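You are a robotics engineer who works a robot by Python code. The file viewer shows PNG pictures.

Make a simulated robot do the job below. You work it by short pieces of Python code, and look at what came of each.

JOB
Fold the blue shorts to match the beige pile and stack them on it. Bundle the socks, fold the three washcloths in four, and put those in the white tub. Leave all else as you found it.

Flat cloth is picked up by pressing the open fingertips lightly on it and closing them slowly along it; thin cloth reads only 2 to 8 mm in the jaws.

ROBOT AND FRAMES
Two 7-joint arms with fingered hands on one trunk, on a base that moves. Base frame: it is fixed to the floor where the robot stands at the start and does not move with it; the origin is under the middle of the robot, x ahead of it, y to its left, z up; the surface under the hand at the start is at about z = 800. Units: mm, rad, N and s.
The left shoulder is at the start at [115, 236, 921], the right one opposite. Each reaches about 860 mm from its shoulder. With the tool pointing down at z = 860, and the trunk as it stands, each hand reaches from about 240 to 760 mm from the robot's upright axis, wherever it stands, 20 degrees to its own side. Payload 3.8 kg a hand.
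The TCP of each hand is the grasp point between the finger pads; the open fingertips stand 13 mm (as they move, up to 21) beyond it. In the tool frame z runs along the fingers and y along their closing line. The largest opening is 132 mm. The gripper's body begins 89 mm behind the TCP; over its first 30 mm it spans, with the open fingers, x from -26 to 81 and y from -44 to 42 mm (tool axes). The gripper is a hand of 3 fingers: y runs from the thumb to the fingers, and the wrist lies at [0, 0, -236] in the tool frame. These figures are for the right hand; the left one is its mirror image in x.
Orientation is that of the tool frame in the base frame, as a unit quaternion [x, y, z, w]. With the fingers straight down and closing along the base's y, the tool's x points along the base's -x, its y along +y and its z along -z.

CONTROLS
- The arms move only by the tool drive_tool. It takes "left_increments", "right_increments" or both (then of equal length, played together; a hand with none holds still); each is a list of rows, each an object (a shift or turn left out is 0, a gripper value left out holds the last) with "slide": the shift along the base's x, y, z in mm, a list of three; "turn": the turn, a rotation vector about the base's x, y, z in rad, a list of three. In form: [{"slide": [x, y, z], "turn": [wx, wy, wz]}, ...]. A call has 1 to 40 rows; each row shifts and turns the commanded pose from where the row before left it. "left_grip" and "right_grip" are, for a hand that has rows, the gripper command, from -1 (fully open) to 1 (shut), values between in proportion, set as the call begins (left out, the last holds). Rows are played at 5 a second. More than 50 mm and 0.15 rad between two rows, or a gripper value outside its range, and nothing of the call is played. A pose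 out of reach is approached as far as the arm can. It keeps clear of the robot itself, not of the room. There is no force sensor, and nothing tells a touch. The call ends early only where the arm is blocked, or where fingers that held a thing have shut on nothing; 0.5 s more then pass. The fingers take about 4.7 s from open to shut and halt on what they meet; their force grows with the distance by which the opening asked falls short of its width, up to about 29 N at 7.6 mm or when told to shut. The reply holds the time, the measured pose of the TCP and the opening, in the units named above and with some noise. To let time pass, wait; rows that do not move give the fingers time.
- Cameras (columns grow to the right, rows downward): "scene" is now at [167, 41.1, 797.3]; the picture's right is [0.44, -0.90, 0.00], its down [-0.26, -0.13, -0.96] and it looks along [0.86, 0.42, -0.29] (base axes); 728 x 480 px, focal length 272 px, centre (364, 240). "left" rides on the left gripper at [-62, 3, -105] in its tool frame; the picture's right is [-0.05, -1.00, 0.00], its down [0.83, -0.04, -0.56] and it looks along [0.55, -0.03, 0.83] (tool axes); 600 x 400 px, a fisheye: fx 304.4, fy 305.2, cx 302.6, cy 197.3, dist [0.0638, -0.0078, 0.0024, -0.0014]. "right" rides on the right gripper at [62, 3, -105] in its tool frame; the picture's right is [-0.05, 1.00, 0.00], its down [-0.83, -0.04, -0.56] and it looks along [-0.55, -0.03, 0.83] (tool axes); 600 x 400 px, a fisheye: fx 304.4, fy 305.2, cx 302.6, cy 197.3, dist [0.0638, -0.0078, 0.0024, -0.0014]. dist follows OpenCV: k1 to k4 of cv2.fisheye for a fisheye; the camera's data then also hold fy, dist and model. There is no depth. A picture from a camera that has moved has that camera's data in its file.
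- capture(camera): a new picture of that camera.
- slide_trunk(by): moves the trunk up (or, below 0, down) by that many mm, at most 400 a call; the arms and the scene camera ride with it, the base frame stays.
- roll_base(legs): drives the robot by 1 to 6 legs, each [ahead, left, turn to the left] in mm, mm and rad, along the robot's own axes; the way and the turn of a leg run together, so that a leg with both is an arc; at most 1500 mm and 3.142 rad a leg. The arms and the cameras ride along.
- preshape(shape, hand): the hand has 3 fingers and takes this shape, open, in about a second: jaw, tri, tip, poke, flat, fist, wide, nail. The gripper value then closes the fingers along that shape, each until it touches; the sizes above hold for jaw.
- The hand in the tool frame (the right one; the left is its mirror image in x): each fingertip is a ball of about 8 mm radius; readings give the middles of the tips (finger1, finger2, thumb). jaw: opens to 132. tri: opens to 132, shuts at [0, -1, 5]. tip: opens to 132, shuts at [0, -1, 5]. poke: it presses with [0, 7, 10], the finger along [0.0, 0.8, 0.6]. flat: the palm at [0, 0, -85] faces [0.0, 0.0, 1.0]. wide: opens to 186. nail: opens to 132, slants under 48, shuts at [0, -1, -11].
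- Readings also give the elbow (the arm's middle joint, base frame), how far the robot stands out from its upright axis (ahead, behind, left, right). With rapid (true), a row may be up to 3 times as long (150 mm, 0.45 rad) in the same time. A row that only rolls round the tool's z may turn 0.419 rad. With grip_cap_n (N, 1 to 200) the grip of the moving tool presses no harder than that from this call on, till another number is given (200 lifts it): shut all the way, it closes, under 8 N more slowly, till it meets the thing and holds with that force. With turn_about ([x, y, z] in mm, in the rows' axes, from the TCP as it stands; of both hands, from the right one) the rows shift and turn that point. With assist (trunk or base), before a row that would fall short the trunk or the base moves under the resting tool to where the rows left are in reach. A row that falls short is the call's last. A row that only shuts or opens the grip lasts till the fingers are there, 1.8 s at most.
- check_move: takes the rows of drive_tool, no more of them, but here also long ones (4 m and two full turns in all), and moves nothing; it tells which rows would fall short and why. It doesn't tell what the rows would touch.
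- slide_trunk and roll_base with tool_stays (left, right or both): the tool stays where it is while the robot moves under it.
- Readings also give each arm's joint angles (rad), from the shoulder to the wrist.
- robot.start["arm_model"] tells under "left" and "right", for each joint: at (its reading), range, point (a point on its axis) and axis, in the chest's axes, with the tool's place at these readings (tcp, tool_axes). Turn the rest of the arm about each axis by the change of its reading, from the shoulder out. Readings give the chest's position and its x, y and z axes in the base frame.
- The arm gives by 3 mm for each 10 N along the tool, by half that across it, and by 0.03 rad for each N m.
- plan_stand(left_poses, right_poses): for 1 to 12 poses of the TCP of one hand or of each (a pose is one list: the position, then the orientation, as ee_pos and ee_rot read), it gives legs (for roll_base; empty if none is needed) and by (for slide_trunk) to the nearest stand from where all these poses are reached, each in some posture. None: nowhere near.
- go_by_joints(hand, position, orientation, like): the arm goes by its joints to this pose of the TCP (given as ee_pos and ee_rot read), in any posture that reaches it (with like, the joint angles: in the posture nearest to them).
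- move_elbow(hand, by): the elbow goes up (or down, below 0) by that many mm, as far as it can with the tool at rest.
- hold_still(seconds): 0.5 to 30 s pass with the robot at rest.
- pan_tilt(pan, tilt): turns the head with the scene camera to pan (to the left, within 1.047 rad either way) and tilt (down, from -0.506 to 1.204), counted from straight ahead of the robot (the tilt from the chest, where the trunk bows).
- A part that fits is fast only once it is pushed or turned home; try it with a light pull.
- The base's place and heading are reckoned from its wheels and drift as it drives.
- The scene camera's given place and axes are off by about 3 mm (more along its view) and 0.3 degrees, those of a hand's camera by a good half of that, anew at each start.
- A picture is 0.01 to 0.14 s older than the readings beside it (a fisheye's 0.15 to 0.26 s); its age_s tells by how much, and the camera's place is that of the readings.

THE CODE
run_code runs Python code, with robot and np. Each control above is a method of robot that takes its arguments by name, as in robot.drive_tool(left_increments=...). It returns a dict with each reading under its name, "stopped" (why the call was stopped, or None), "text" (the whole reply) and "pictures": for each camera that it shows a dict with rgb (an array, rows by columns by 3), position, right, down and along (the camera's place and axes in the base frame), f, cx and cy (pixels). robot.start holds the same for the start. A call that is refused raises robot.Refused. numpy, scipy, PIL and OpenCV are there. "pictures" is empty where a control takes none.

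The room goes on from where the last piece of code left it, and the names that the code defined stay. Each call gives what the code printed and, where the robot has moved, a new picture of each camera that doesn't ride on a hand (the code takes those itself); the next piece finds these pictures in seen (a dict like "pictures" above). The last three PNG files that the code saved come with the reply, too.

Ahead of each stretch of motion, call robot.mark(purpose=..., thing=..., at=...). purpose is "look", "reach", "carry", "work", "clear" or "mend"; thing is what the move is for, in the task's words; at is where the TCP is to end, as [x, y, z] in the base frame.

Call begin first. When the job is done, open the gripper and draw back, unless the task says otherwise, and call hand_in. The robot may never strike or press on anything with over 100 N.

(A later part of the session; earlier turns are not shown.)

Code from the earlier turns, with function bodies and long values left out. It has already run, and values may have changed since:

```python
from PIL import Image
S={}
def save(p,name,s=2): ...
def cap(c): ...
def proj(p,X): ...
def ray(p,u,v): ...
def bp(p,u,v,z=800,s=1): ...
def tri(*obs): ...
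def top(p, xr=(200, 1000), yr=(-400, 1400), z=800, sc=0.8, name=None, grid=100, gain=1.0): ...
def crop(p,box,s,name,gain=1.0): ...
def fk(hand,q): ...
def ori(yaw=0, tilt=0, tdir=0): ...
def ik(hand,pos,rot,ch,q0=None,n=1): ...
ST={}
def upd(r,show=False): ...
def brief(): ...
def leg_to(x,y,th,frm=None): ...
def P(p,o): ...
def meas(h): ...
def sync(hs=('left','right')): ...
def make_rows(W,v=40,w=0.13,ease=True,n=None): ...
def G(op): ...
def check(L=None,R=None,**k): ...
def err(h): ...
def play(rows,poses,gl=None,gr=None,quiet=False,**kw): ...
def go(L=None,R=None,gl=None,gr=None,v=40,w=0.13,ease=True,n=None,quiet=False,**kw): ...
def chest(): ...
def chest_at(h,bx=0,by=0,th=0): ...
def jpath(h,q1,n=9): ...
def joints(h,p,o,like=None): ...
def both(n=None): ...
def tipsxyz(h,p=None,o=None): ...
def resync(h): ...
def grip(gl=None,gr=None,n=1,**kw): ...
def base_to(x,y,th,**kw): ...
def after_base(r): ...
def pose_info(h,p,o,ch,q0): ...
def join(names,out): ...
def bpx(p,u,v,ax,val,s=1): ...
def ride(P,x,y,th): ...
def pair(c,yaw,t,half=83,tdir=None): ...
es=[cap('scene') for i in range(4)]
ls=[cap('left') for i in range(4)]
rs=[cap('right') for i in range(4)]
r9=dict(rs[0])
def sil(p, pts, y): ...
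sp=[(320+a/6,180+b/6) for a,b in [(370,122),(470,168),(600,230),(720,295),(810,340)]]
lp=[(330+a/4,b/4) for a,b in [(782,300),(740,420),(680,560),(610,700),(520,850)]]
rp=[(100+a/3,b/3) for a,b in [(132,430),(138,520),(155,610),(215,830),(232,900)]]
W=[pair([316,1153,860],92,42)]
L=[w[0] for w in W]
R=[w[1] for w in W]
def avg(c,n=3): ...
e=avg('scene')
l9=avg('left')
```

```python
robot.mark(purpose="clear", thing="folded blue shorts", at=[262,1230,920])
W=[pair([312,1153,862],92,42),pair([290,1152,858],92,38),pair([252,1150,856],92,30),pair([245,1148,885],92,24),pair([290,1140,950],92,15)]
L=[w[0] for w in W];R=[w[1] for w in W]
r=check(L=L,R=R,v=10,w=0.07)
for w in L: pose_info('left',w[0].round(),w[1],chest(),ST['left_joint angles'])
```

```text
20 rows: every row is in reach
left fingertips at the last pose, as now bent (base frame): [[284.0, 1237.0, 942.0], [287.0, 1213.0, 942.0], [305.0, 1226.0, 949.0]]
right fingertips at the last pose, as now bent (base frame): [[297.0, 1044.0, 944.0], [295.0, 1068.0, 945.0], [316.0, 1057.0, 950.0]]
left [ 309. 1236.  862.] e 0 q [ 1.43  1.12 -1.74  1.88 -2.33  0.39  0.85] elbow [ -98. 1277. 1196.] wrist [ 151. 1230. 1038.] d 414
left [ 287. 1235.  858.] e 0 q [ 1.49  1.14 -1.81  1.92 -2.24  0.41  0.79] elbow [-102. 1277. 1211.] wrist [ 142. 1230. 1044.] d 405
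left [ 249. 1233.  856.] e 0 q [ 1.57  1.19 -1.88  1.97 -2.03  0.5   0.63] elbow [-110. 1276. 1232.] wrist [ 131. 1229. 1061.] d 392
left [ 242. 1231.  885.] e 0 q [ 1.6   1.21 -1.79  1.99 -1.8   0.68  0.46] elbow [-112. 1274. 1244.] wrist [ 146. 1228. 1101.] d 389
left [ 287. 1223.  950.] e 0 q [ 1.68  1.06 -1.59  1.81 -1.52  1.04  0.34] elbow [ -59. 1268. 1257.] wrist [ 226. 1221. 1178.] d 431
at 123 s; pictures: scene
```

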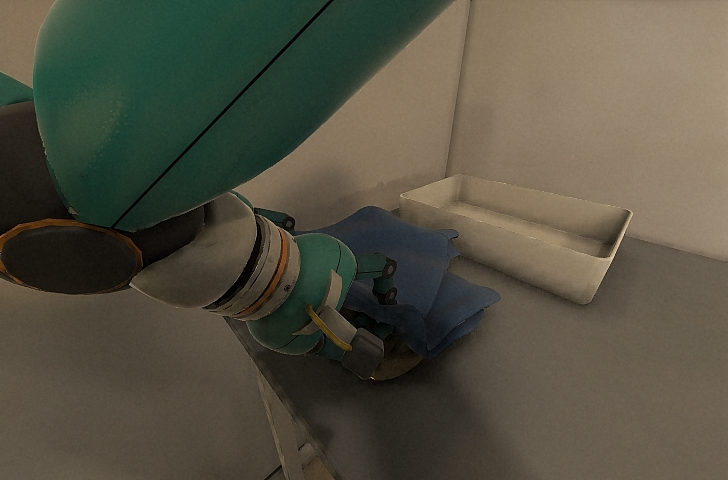

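```python
go(L=L[:1],R=R[:1],gl=42,gr=42,n=4,ease=False,quiet=True)
go(L=L[1:4],R=R[1:4],v=10,w=0.07,quiet=True)
go(L=[([330,1222,965],ori(92,15,2))],R=[([290,1010,950],ori(80,15,2)),][:1],v=25)
print(ST['left_elbow'])
l9,r9=both(); e=avg('scene'); crop(e,(220,150,540,420),4,'c1',2.0)
```

```text
left [328.4, 1223.4, 961.3] err [-1.6  1.4 -3.7] [-0.002 -0.008  0.001] open 41.5 tips [[-12.2, 28.5, 5.4], [11.7, 29.3, 4.7], [-0.7, -29.9, 4.1]] q [1.906, 0.923, -1.861, 1.658, -1.307, 0.887, 0.258]
right [289.7, 1009.3, 947.1] err [-0.3 -0.7 -2.9] [ 0.002 -0.003 -0.008] open 42.2 tips [[12.0, 29.1, 4.6], [-12.6, 27.6, 5.4], [0.2, -30.1, 4.4]] q [1.897, 0.525, -1.609, 2.0, 1.552, -1.429, -0.316]
t 130.5 trunk [-482.0, -1.0]
[-10.0, 1245.0, 1302.2]
at 131 s; pictures: scene, left.png, right.png, c1.png
```

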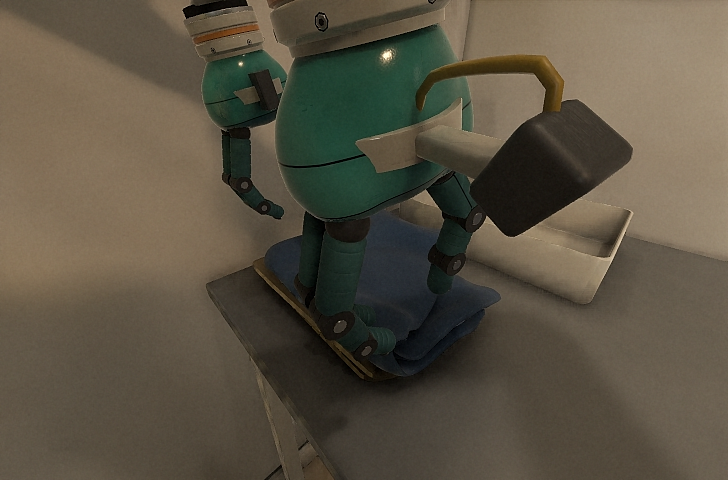

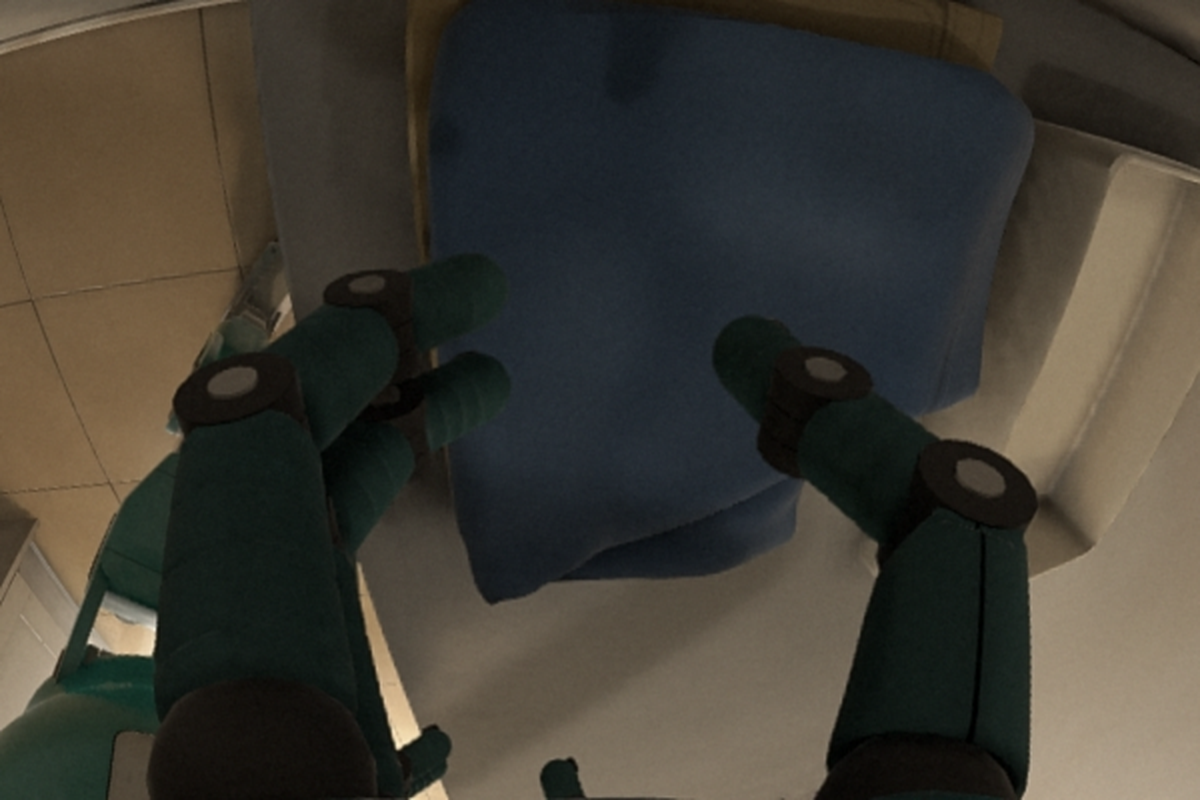

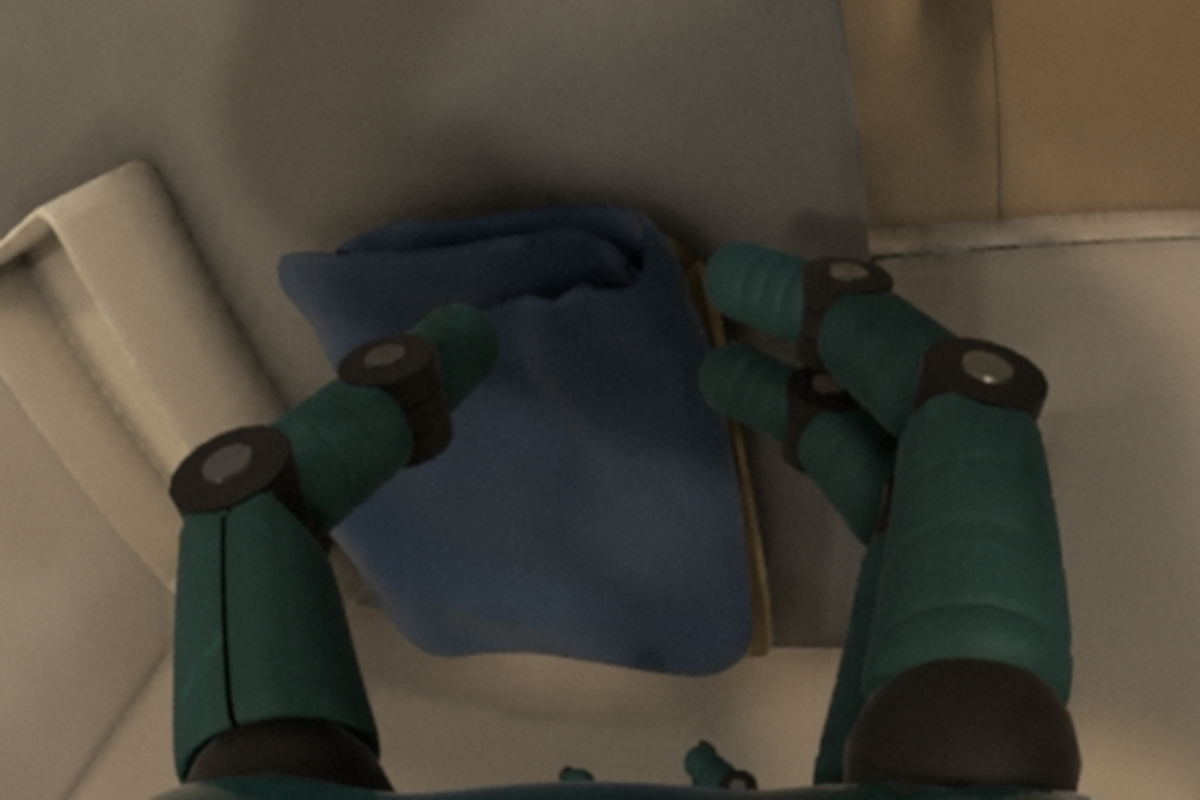

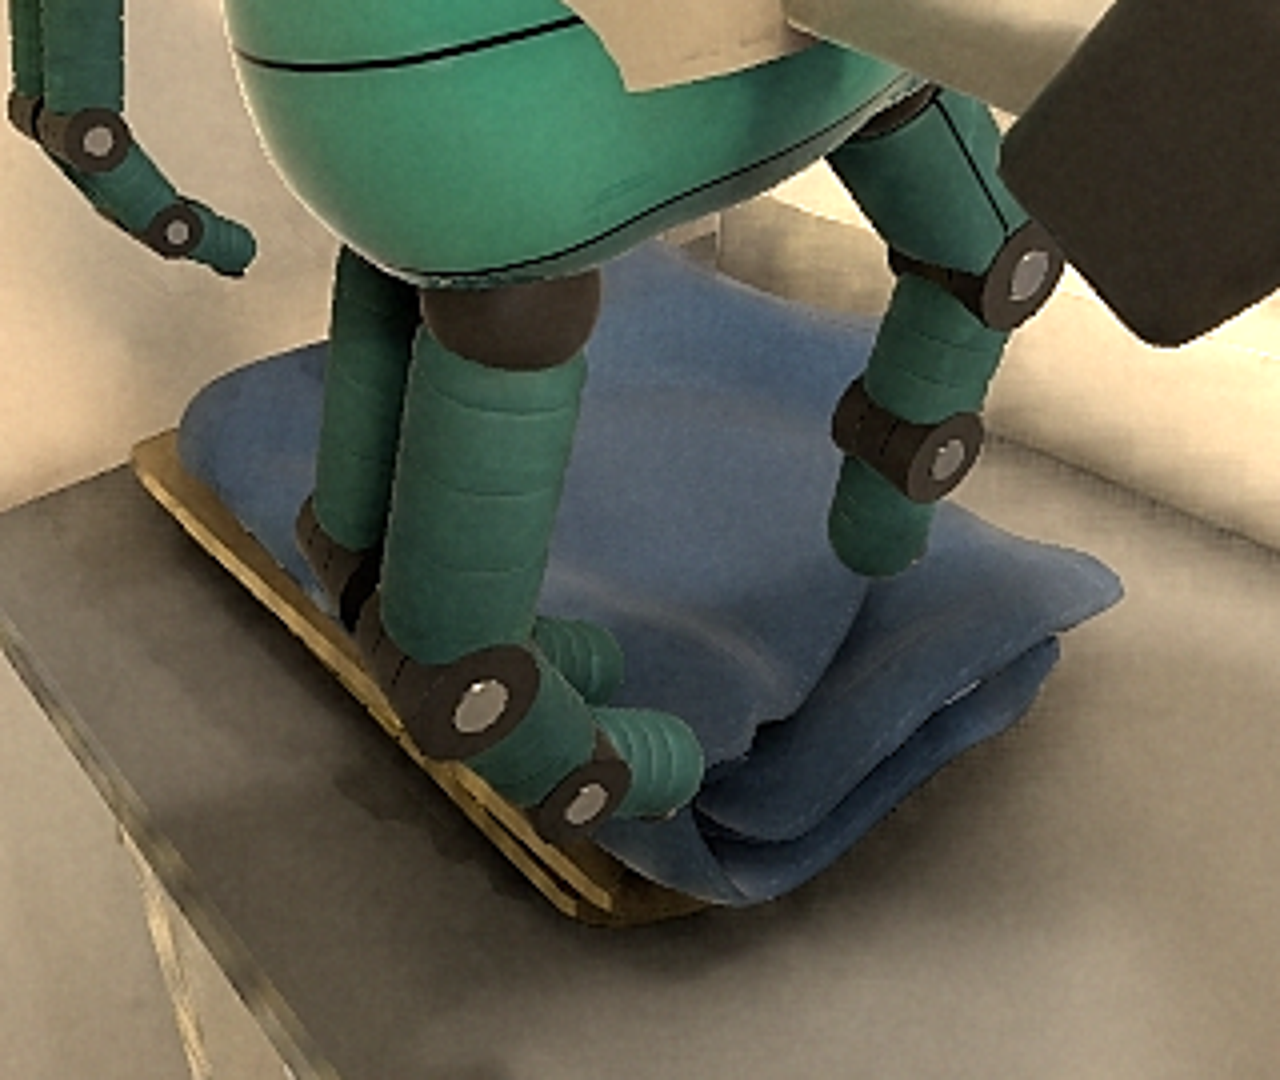

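```python
l9=avg('left'); r9=avg('right')
def cross(p1,pts1,p2,pts2):
    for q in pts1:
        b=None
        for i in range(len(pts2)-1):
            for s in np.linspace(0,1,25):
                u=np.array(pts2[i])*(1-s)+np.array(pts2[i+1])*s
                X,res=tri((p1,q[0],q[1],2),(p2,u[0],u[1],2))
                if b is None or res[0]<b[1]: b=(X,res[0])
        print(q,b)
cross(l9,[(980,72),(1032,120),(1010,190),(988,280),(980,390)],r9,[(470,655),(430,652),(400,625),(370,580),(335,535)])
cross(l9,[(560,3),(700,15),(850,42),(950,62)],r9,[(740,660),(700,675),(620,668),(540,655),(470,655),(430,652)])
cross(l9,[(445,30),(430,120),(436,340),(457,510),(490,603)],r9,[(750,640),(745,550),(730,430),(705,340),(680,260),(650,220)])
top(l9,xr=(230,640),yr=(950,1360),z=850,sc=2,grid=50,name='t1',gain=2.2)
crop(l9,(380,0,560,240),5,'c2',2.6)
```

```text
(980, 72) (array([ 506.6, 1295.1,  869.4]), 0.2)
(1032, 120) (array([ 660.5, 1281.2,  785. ]), 0.1)
(1010, 190) (array([ 614.5, 1238.3,  816.3]), 2.0)
(988, 280) (array([ 565.6, 1196.9,  852.5]), 6.8)
(980, 390) (array([ 524.7, 1160.5,  889.9]), 16.7)
(560, 3) (array([ 335.8, 1291.4,  862.1]), 0.3)
(700, 15) (array([ 382.8, 1292.6,  861.3]), 0.3)
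(850, 42) (array([ 444.1, 1293.1,  861.5]), 0.3)
(950, 62) (array([ 490.2, 1295.4,  867.4]), 0.1)
(445, 30) (array([ 303.9, 1281.1,  750.4]), 0.0)
(430, 120) (array([ 296.8, 1243.2,  787.9]), 0.1)
(436, 340) (array([ 296. , 1139.3,  794.5]), 0.0)
(457, 510) (array([ 299.8, 1045.7,  816.7]), 0.0)
(490, 603) (array([ 305.3, 1012.3,  855. ]), 6.6)
at 131 s; pictures: t1.png, c2.png
```

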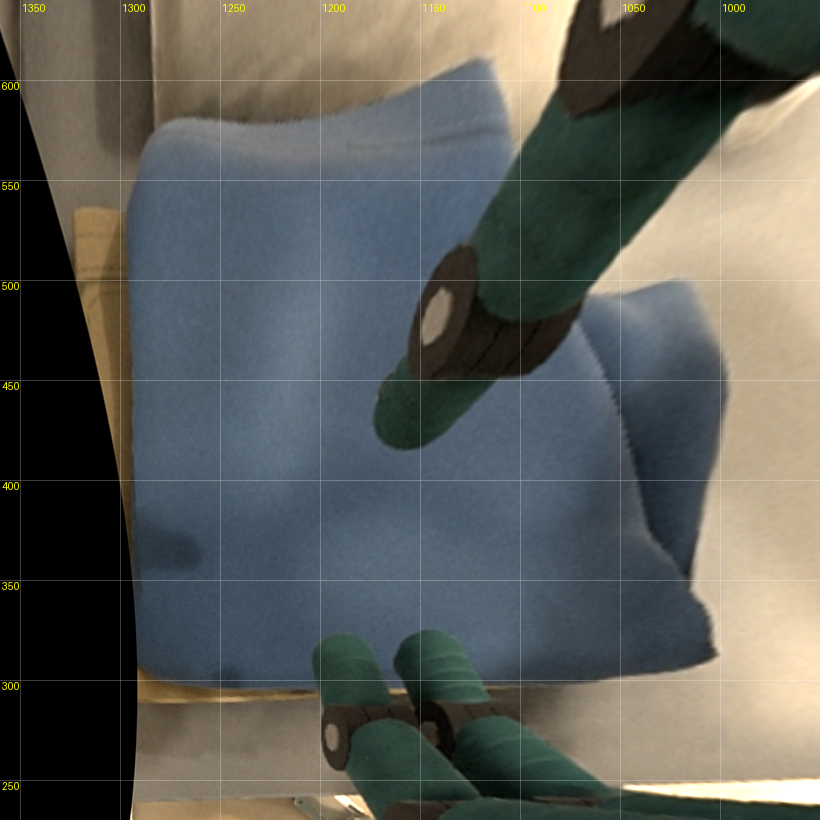

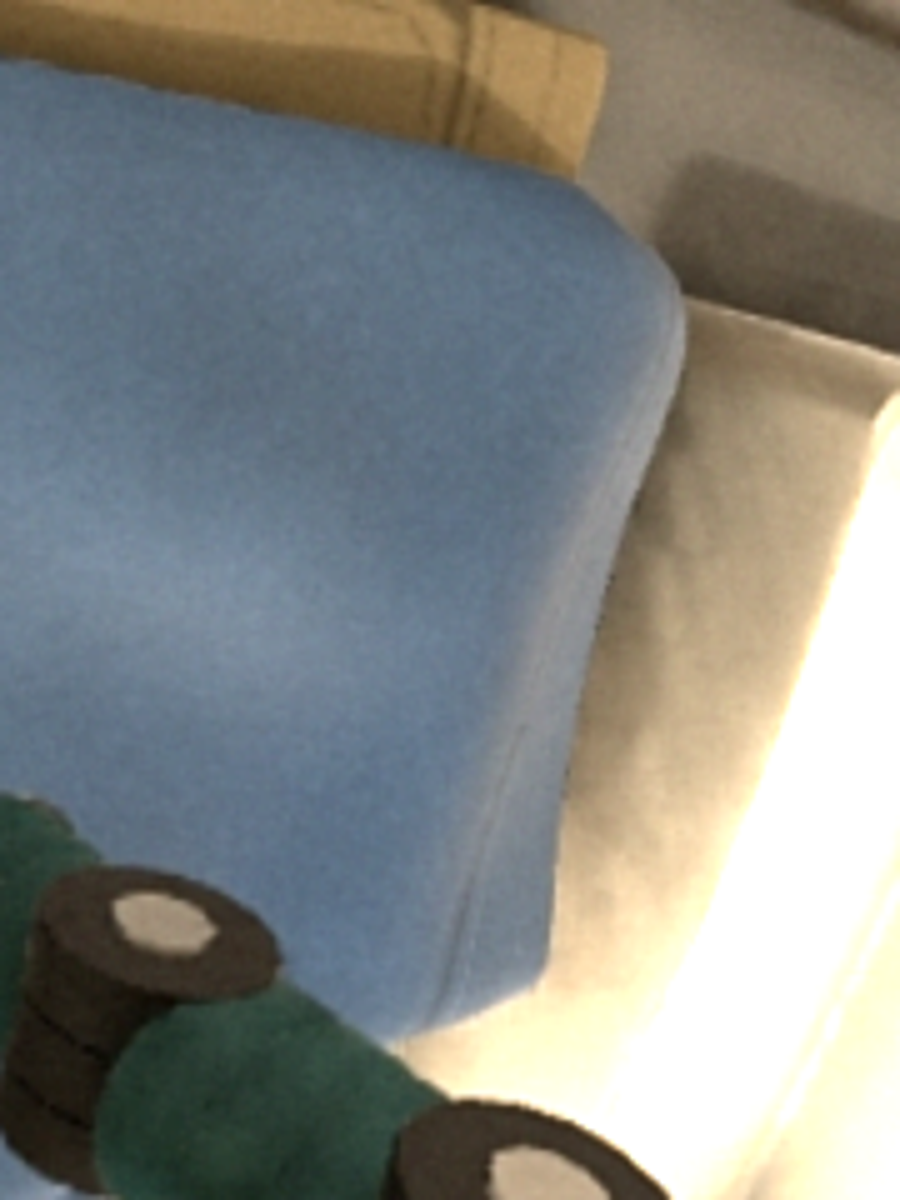

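```python
robot.mark(purpose="clear", thing="folded blue shorts", at=[480,880,930])
sync()
go(R=[([400,930,960],ori(70,5,2)),([500,860,930],ori(75,10,90))],v=35)
r9=avg('right'); e=avg('scene'); crop(e,(220,150,540,420),4,'c1',2.0); crop(r9,(150,100,450,330),4,'c2',2.2)
```

```text
right [500.9, 859.5, 930.1] err [ 0.9 -0.5  0.1] [-0.004  0.002  0.001] open 42.2 tips [[12.0, 29.1, 4.6], [-12.6, 27.6, 5.4], [0.2, -30.1, 4.4]] q [1.567, 1.492, -1.609, 2.18, 1.573, -1.056, -1.077]
t 133.0 trunk [-482.0, -1.0]
at 133 s; pictures: scene, c1.png, c2.png
```

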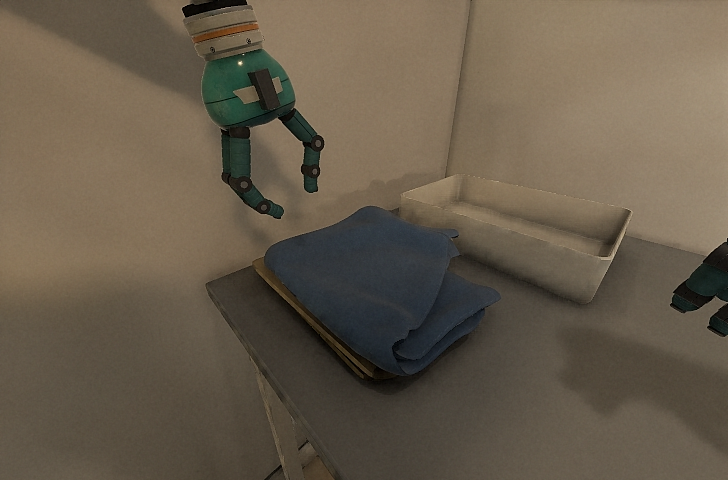

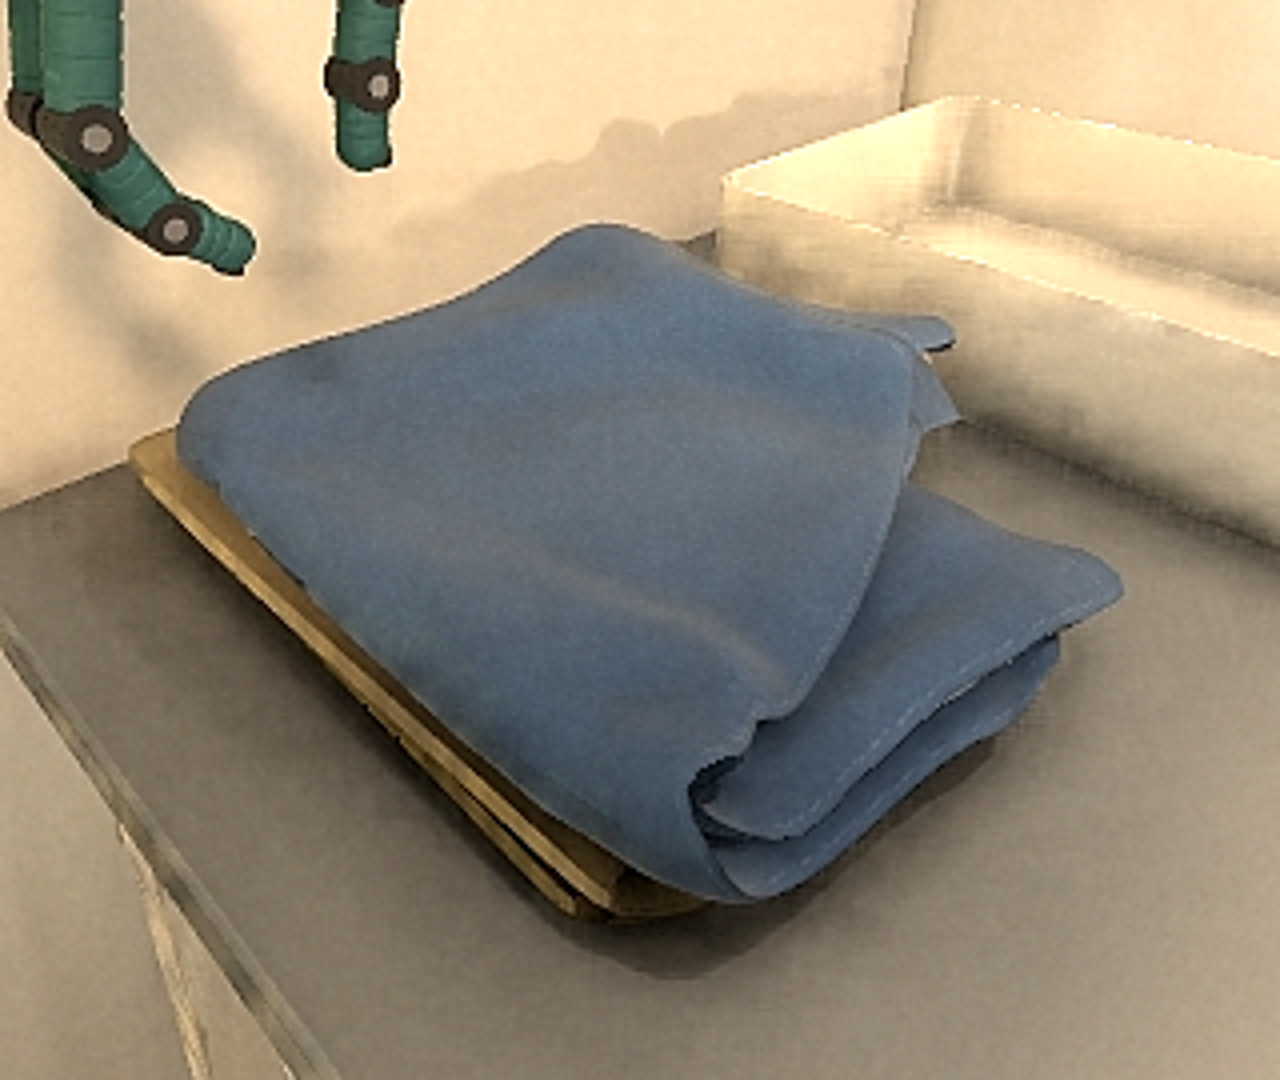

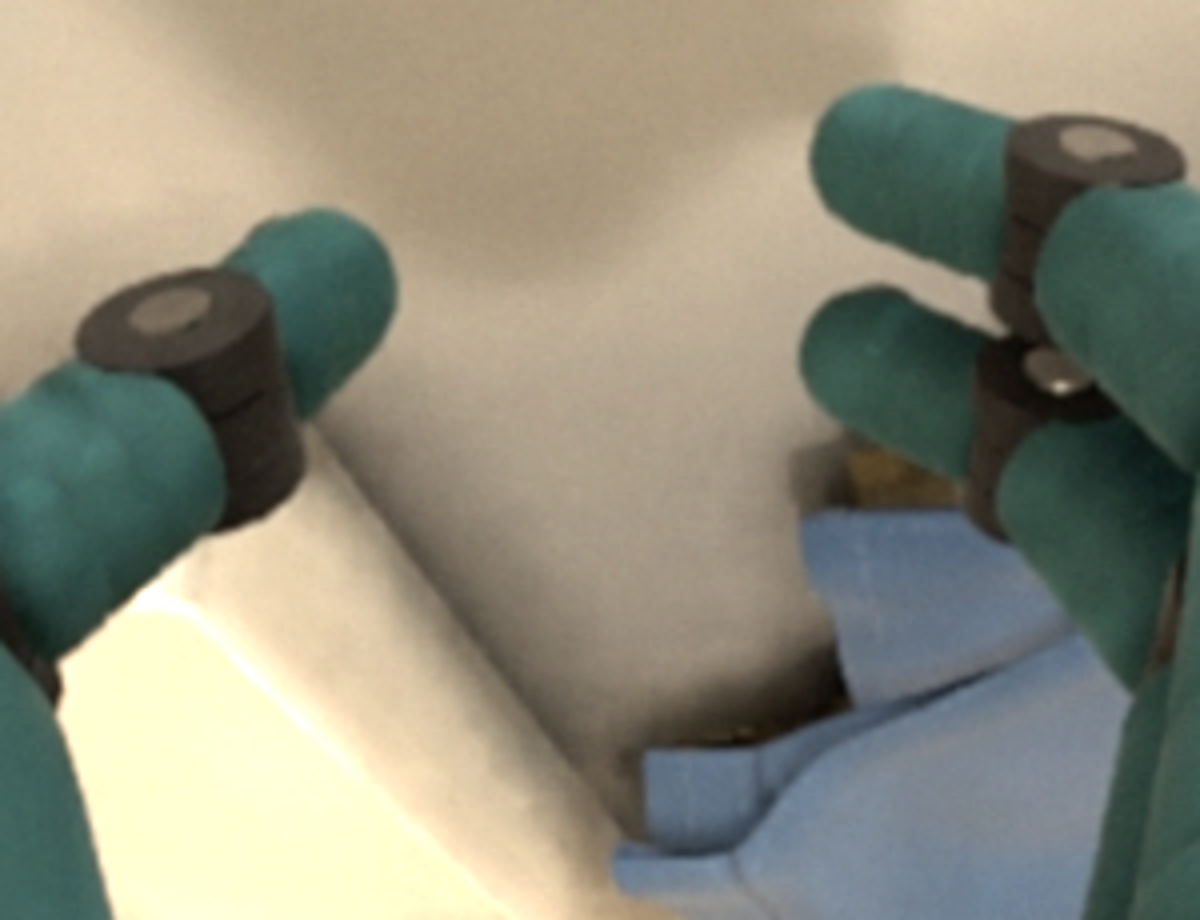

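```python
a=np.clip(r9['rgb'][200:400,200:560].astype(float)*2.0,0,255).astype(np.uint8)[::-1,::-1]
Image.fromarray(a).resize((1440,800),Image.BICUBIC).save('c1.png')
print('hem corner',tri((e,501,298),(r9,150+803/4,100+513/4)))
print('band upper',tri((e,459,233),(r9,150+612/4,100+850/4)),'band lower',tri((e,460,255),(r9,150+643/4,100+752/4)))
cross(l9,[(980,72),(950,62),(1010,100)],dict(e),[(2*x,2*y) for x,y in [(330,226),(350,216),(362,208),(372,205),(385,210),(400,218)]])
```

```text
hem corner (array([ 492.9, 1004.9,  836.6]), [0.8, 0.8])
band upper (array([ 578.5, 1121.7,  855.6]), [1.3, 1.3]) band lower (array([ 561.1, 1104.5,  829.8]), [2.0, 2.0])
(980, 72) (array([ 504.7, 1295. ,  871. ]), 0.3)
(950, 62) (array([ 490.8, 1295.5,  866.8]), 0.1)
(1010, 100) (array([ 523.5, 1287.4,  874.8]), 0.1)
at 133 s; pictures: c1.png
```

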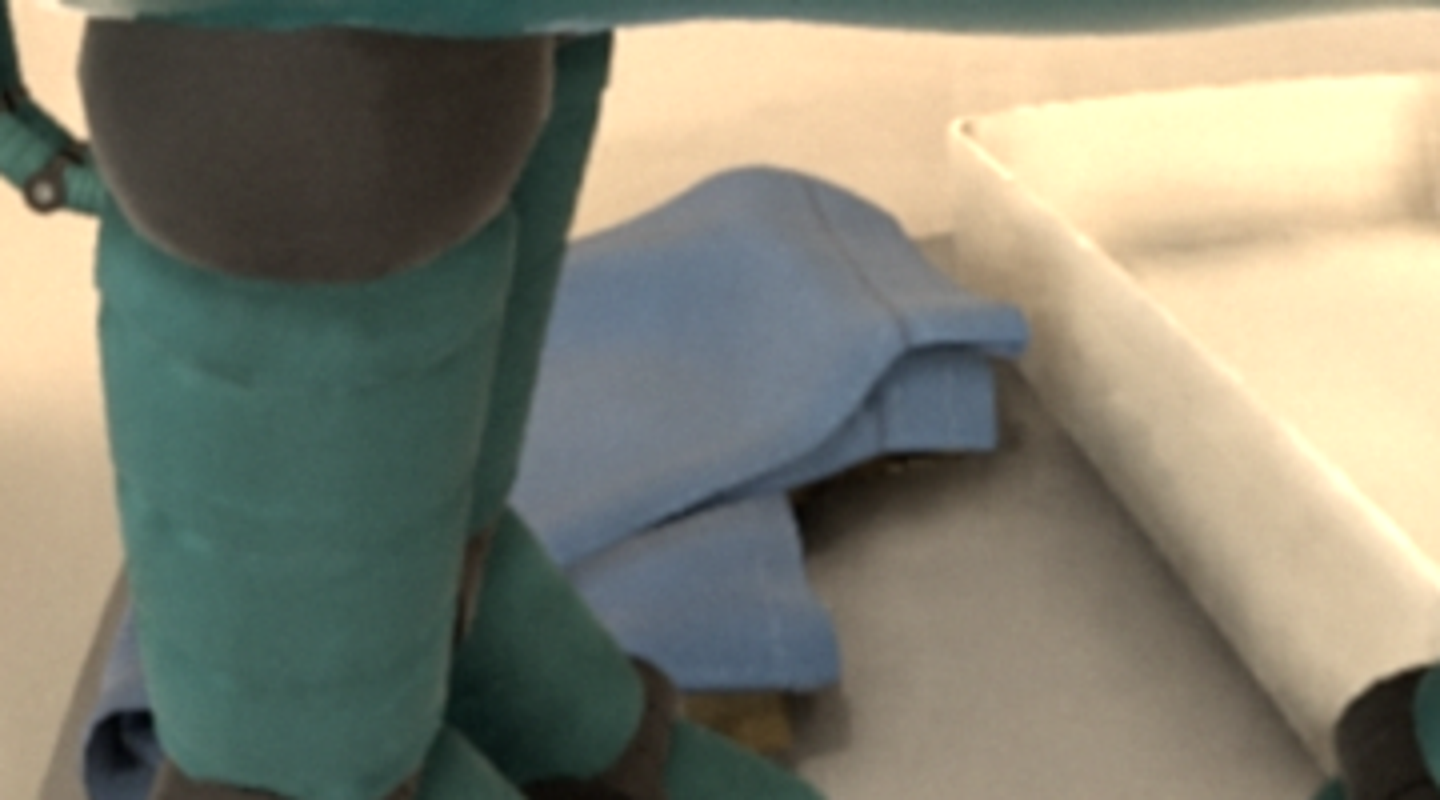

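```python
robot.mark(purpose="work", thing="pat the folded blue shorts flat", at=[505,1252,860])
oP=ori(92,38,2)
L=[([470,1245,925],ori(92,32,2)),([503,1252,895],oP),([506,1252,860],oP)]
r=check(L=L,v=22)
if 'every row' in r['text']:
    go(L=L,gl=10,v=20); print(ST['left_elbow'])
    e=avg('scene'); crop(e,(220,150,540,420),4,'c1',2.0)
    r9=avg('right'); a=np.clip(r9['rgb'][200:400,200:560].astype(float)*2.0,0,255).astype(np.uint8)[::-1,::-1]
    Image.fromarray(a).resize((1440,800),Image.BICUBIC).save('c2.png')
```

```text
13 rows: every row is in reach
left fingertips at the last pose, as now bent (base frame): [[486.0, 1264.0, 838.0], [487.0, 1240.0, 838.0], [533.0, 1254.0, 875.0]]
left [507.1, 1252.4, 861.6] err [1.1 0.4 1.6] [-0.003  0.005  0.003] open 9.8 tips [[-12.4, 12.7, 5.4], [11.0, 11.9, 4.8], [-0.3, -13.9, 4.4]] q [1.553, 0.492, -1.695, 0.962, -1.356, 0.508, -0.017]
t 136.2 trunk [-482.0, -1.0]
[89.0, 1207.1, 1160.8]
at 136 s; pictures: scene, c1.png, c2.png
```

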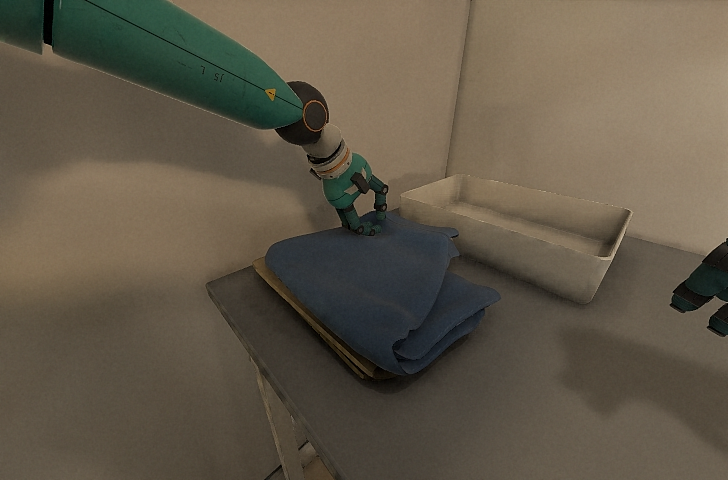

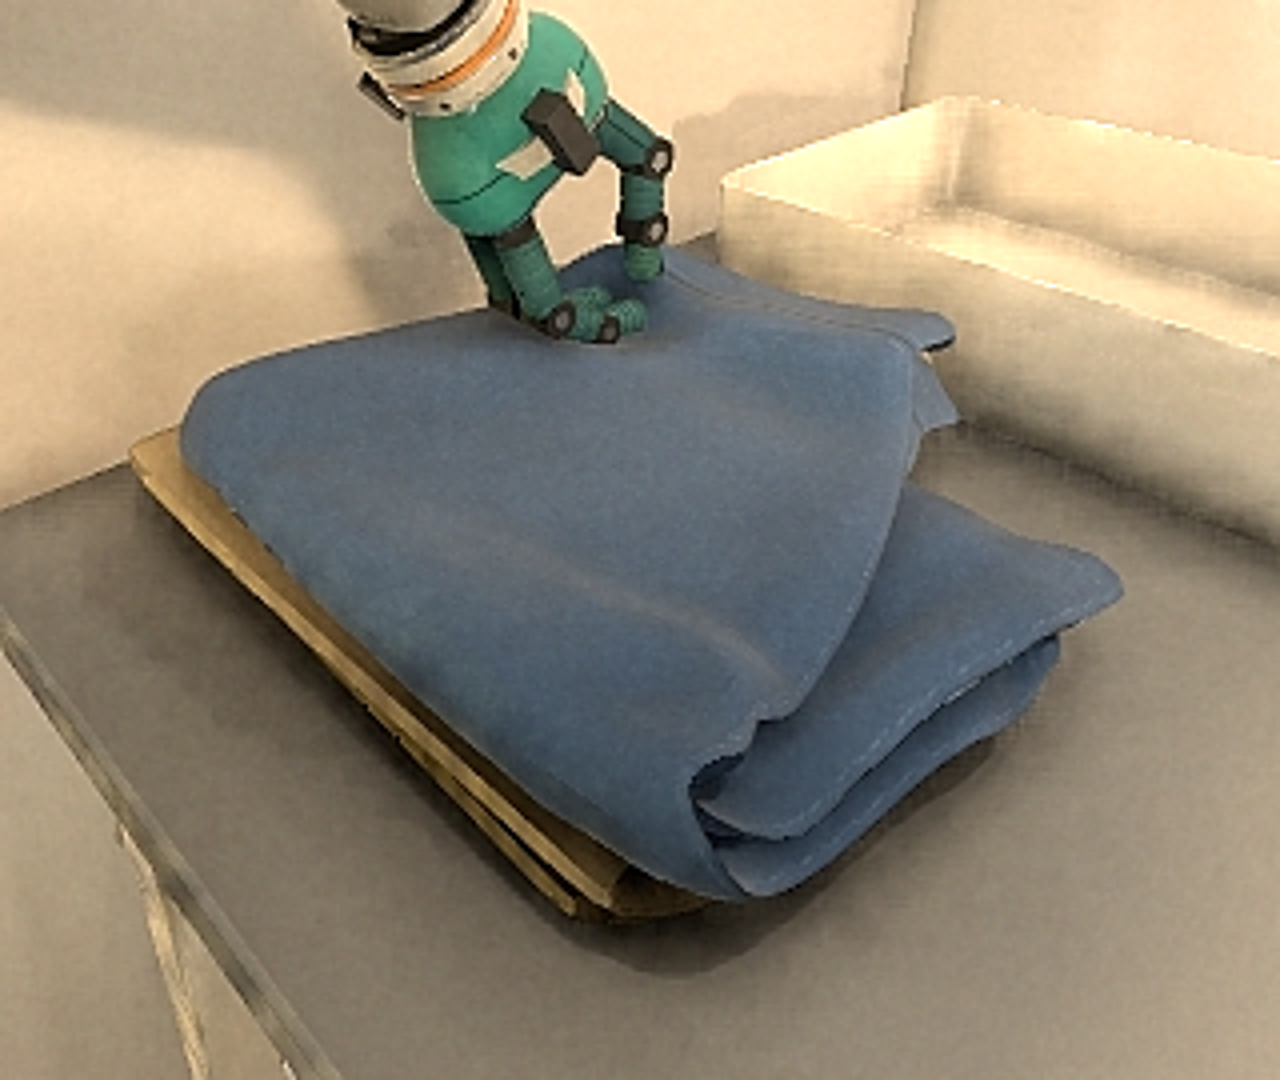

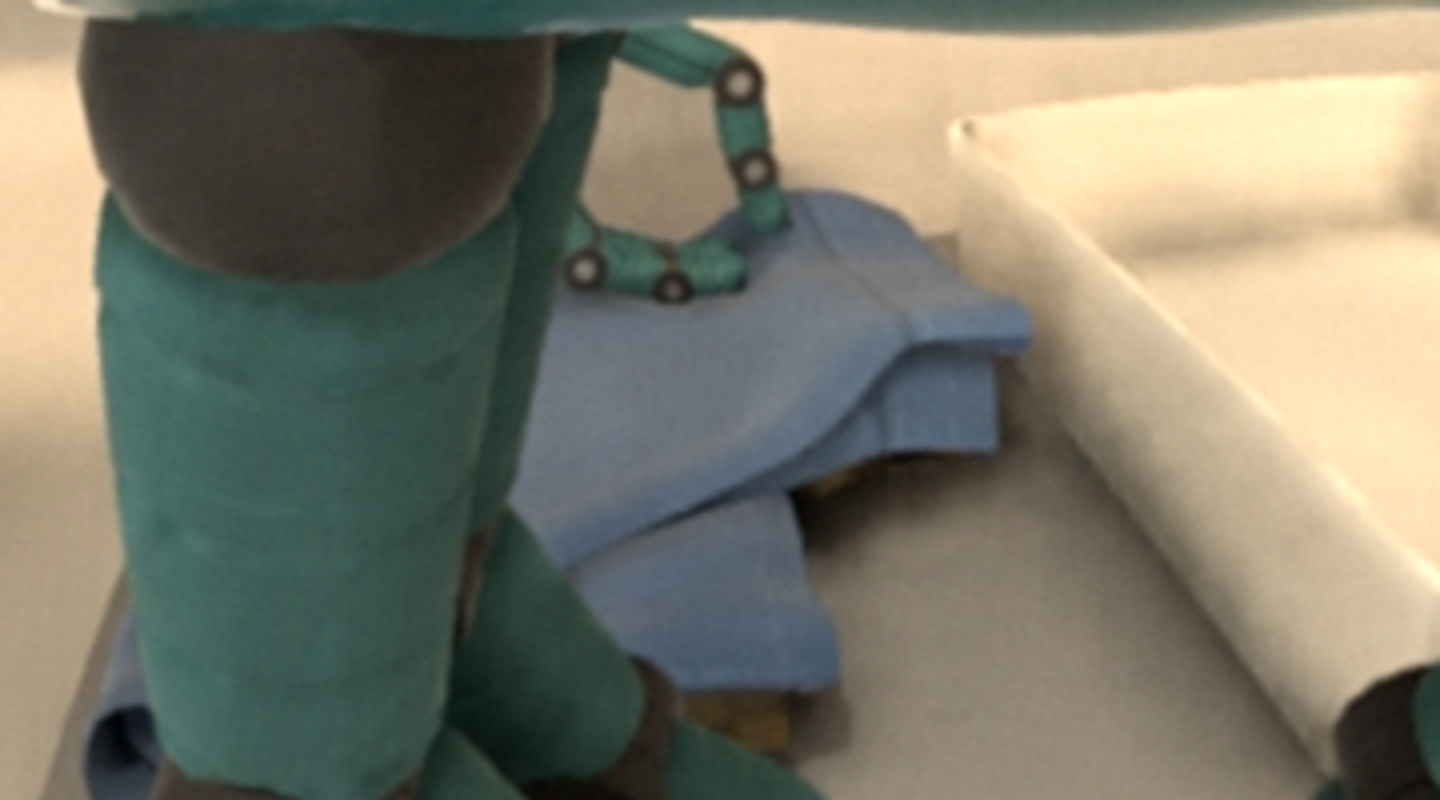

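```python
oP2=ori(92,40,2)
L=[([516,1256,886],oP2),([535,1262,882],oP2),([536,1262,856],oP2)]
r=check(L=L,v=12)
if 'every row' in r['text']:
    go(L=L,v=12)
    r9=avg('right'); a=np.clip(r9['rgb'][200:400,200:560].astype(float)*2.0,0,255).astype(np.uint8)[::-1,::-1]
    Image.fromarray(a).resize((1440,800),Image.BICUBIC).save('c2.png')
    robot.mark(purpose="clear", thing="folded blue shorts", at=[380,1130,980])
    go(L=[([525,1255,900],ori(92,36,2)),([400,1150,975],ori(70,15,10))],gl=40,v=35); print(ST['left_elbow'])
    r9=avg('right'); a=np.clip(r9['rgb'][200:400,200:560].astype(float)*2.0,0,255).astype(np.uint8)[::-1,::-1]
    Image.fromarray(a).resize((1440,800),Image.BICUBIC).save('c3.png')
    e=avg('scene'); crop(e,(220,150,540,420),4,'c1',2.0)
```

```text
8 rows: every row is in reach
left fingertips at the last pose, as now bent (base frame): [[529.0, 1274.0, 844.0], [531.0, 1250.0, 844.0], [550.0, 1263.0, 862.0]]
left [535.9, 1263.1, 859.2] err [-0.1  1.1  3.2] [-0.002  0.008  0.004] open 9.6 tips [[-12.3, 9.8, 4.2], [11.7, 9.3, 4.2], [-0.3, -13.9, 4.4]] q [1.499, 0.36, -1.573, 0.691, -1.265, 0.562, -0.25]
t 138.4 trunk [-482.0, -1.0]
left [399.9, 1150.5, 974.9] err [-0.1  0.5 -0.1] [0.008 0.006 0.002] open 40.3 tips [[-13.2, 28.0, 5.2], [12.2, 29.6, 4.7], [0.0, -29.0, 4.1]] q [1.944, 0.665, -1.775, 1.531, -1.354, 0.986, 0.065]
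t 140.8 trunk [-482.0, -1.0]
[66.0, 1206.1, 1301.0]
at 141 s; pictures: scene, c2.png, c3.png, c1.png
```

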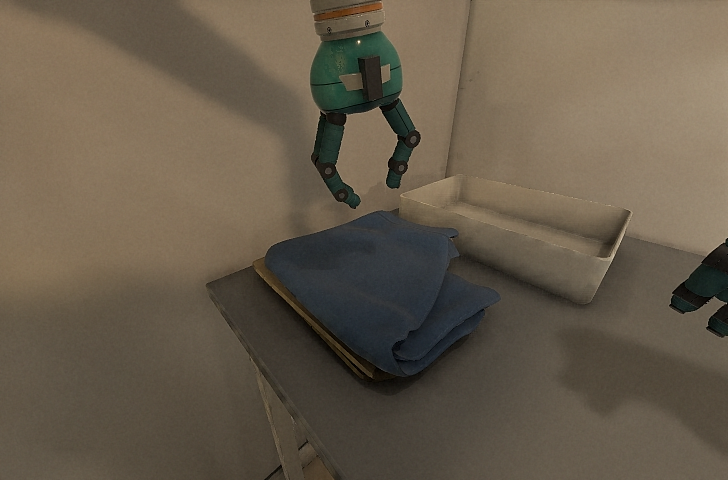

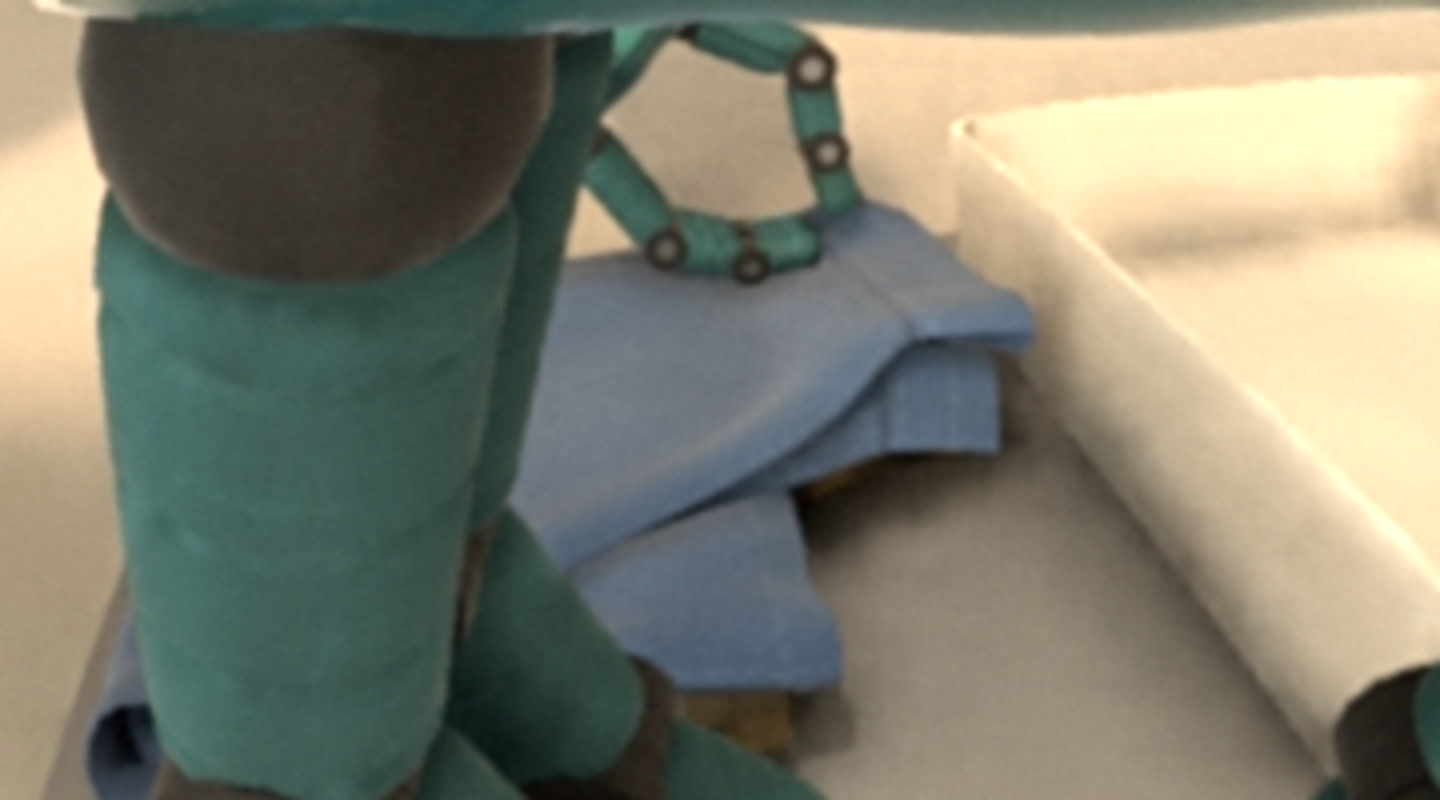

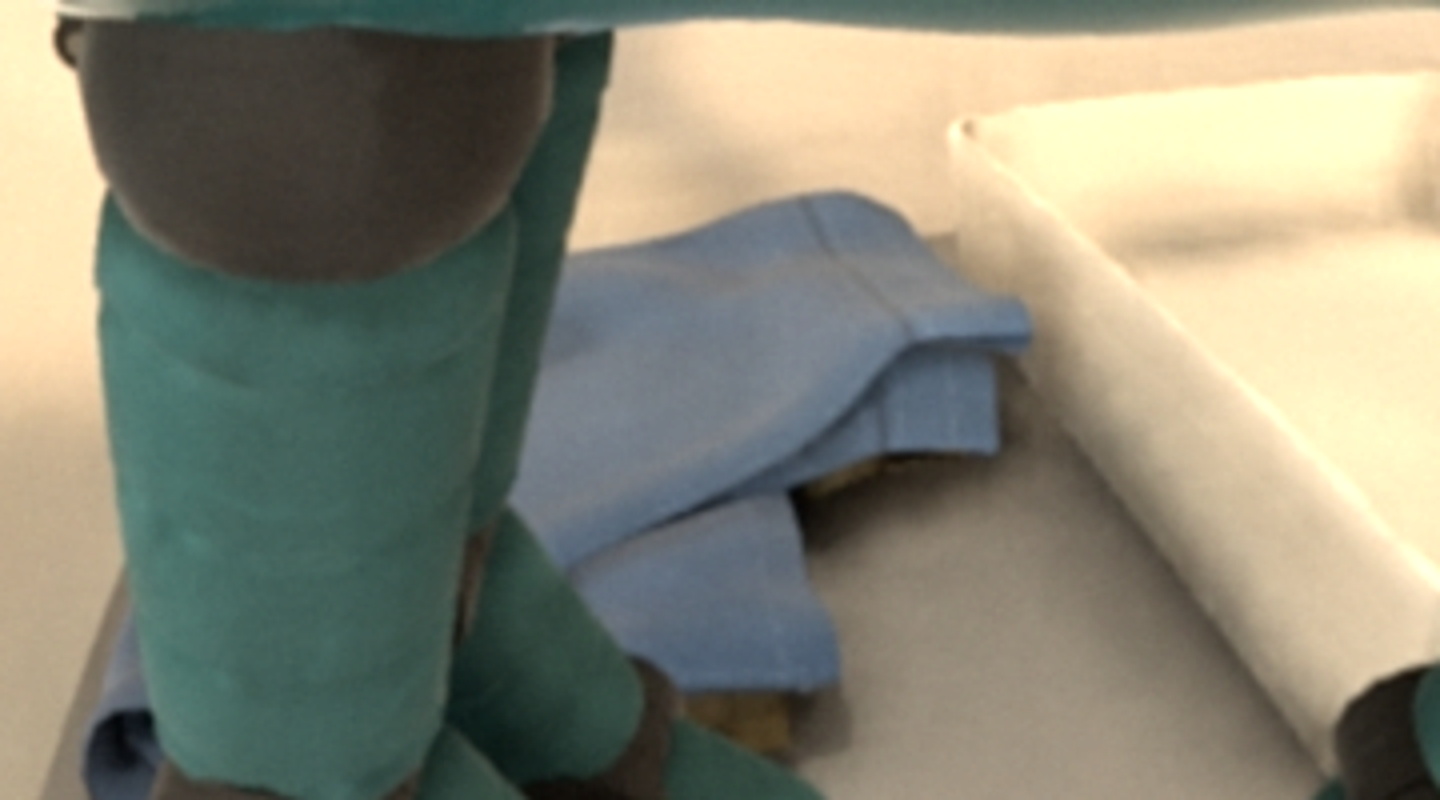

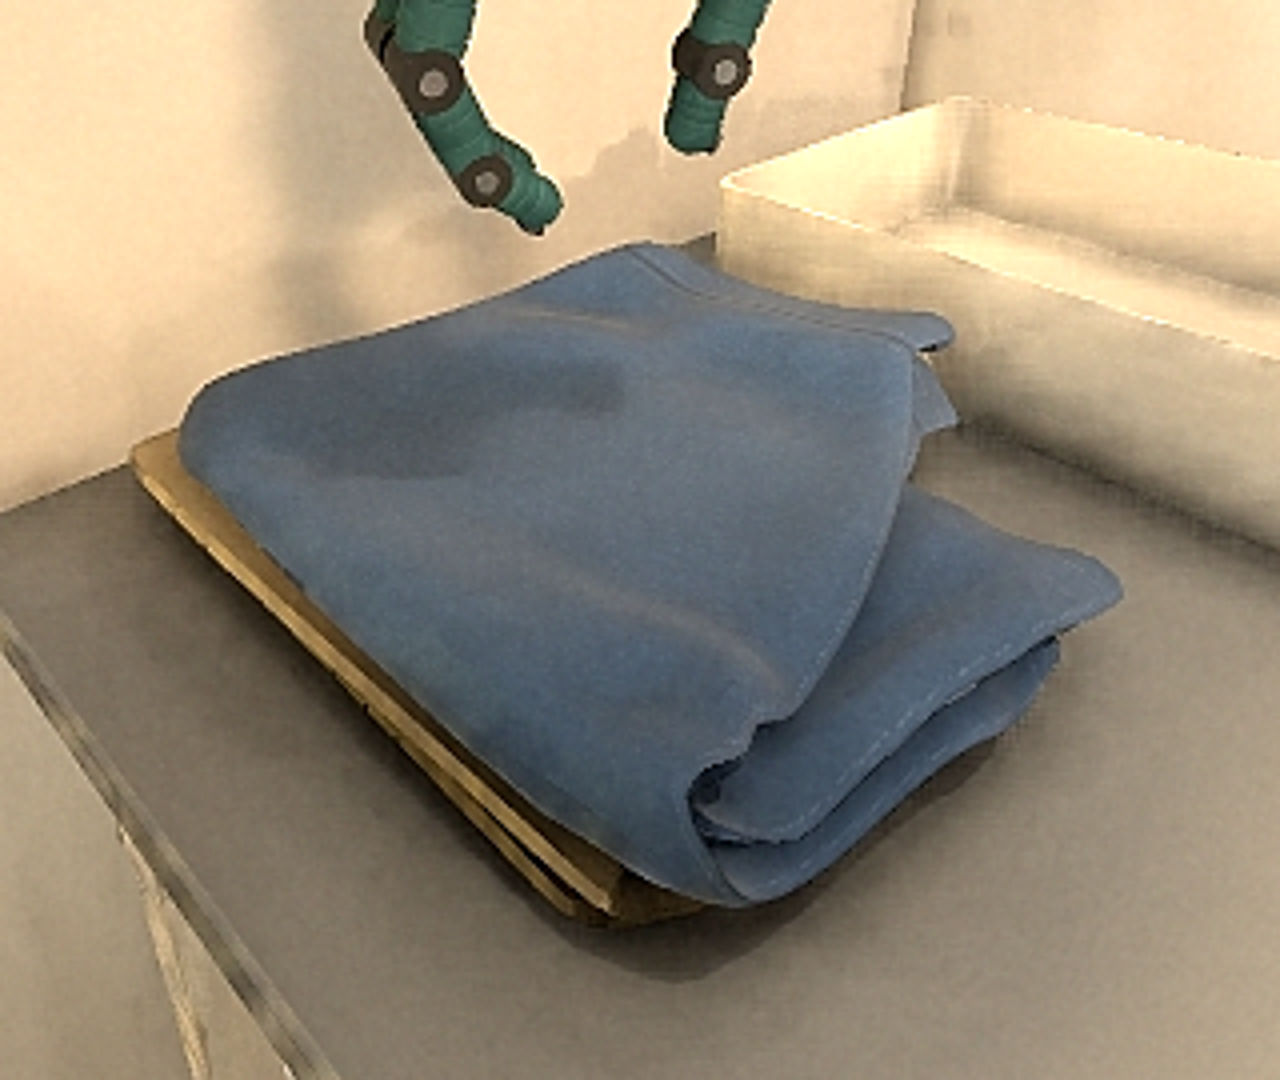

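```python
robot.mark(purpose="reach", thing="socks", at=[660,100,975])
legs=[leg_to(30,660,0.036),leg_to(135,75,0.036,[30,660,0.036])]
print(legs)
r=upd(robot.roll_base(legs=legs)); after_base(r)
upd(robot.pan_tilt(pan=-0.1,tilt=0.7))
S['g']=avg('scene'); save(S['g'],'b')
l9,r9=both()
```

```text
[[-59.08174455784751, -99.00269013606015, -0.76], [83.87651601323904, -588.4001445117777, 0.0]]
left [657.8, 110.9, 974.6] [-0.232, 0.964, -0.09, 0.09] open 40.3 q [1.943, 0.663, -1.775, 1.529, -1.353, 0.986, 0.063] elbow [451.9, 380.0, 1300.1]
right [533.3, -170.0, 930.2] [-0.276, 0.957, 0.045, 0.073] open 42.2 q [1.566, 1.489, -1.611, 2.178, 1.571, -1.052, -1.077] elbow [338.0, -424.9, 1264.0]
t 148.2 base [134.6, 81.2, 0.045] trunk [-483.0, -1.0]
at 149 s; pictures: scene, b.png, left.png, right.png
```

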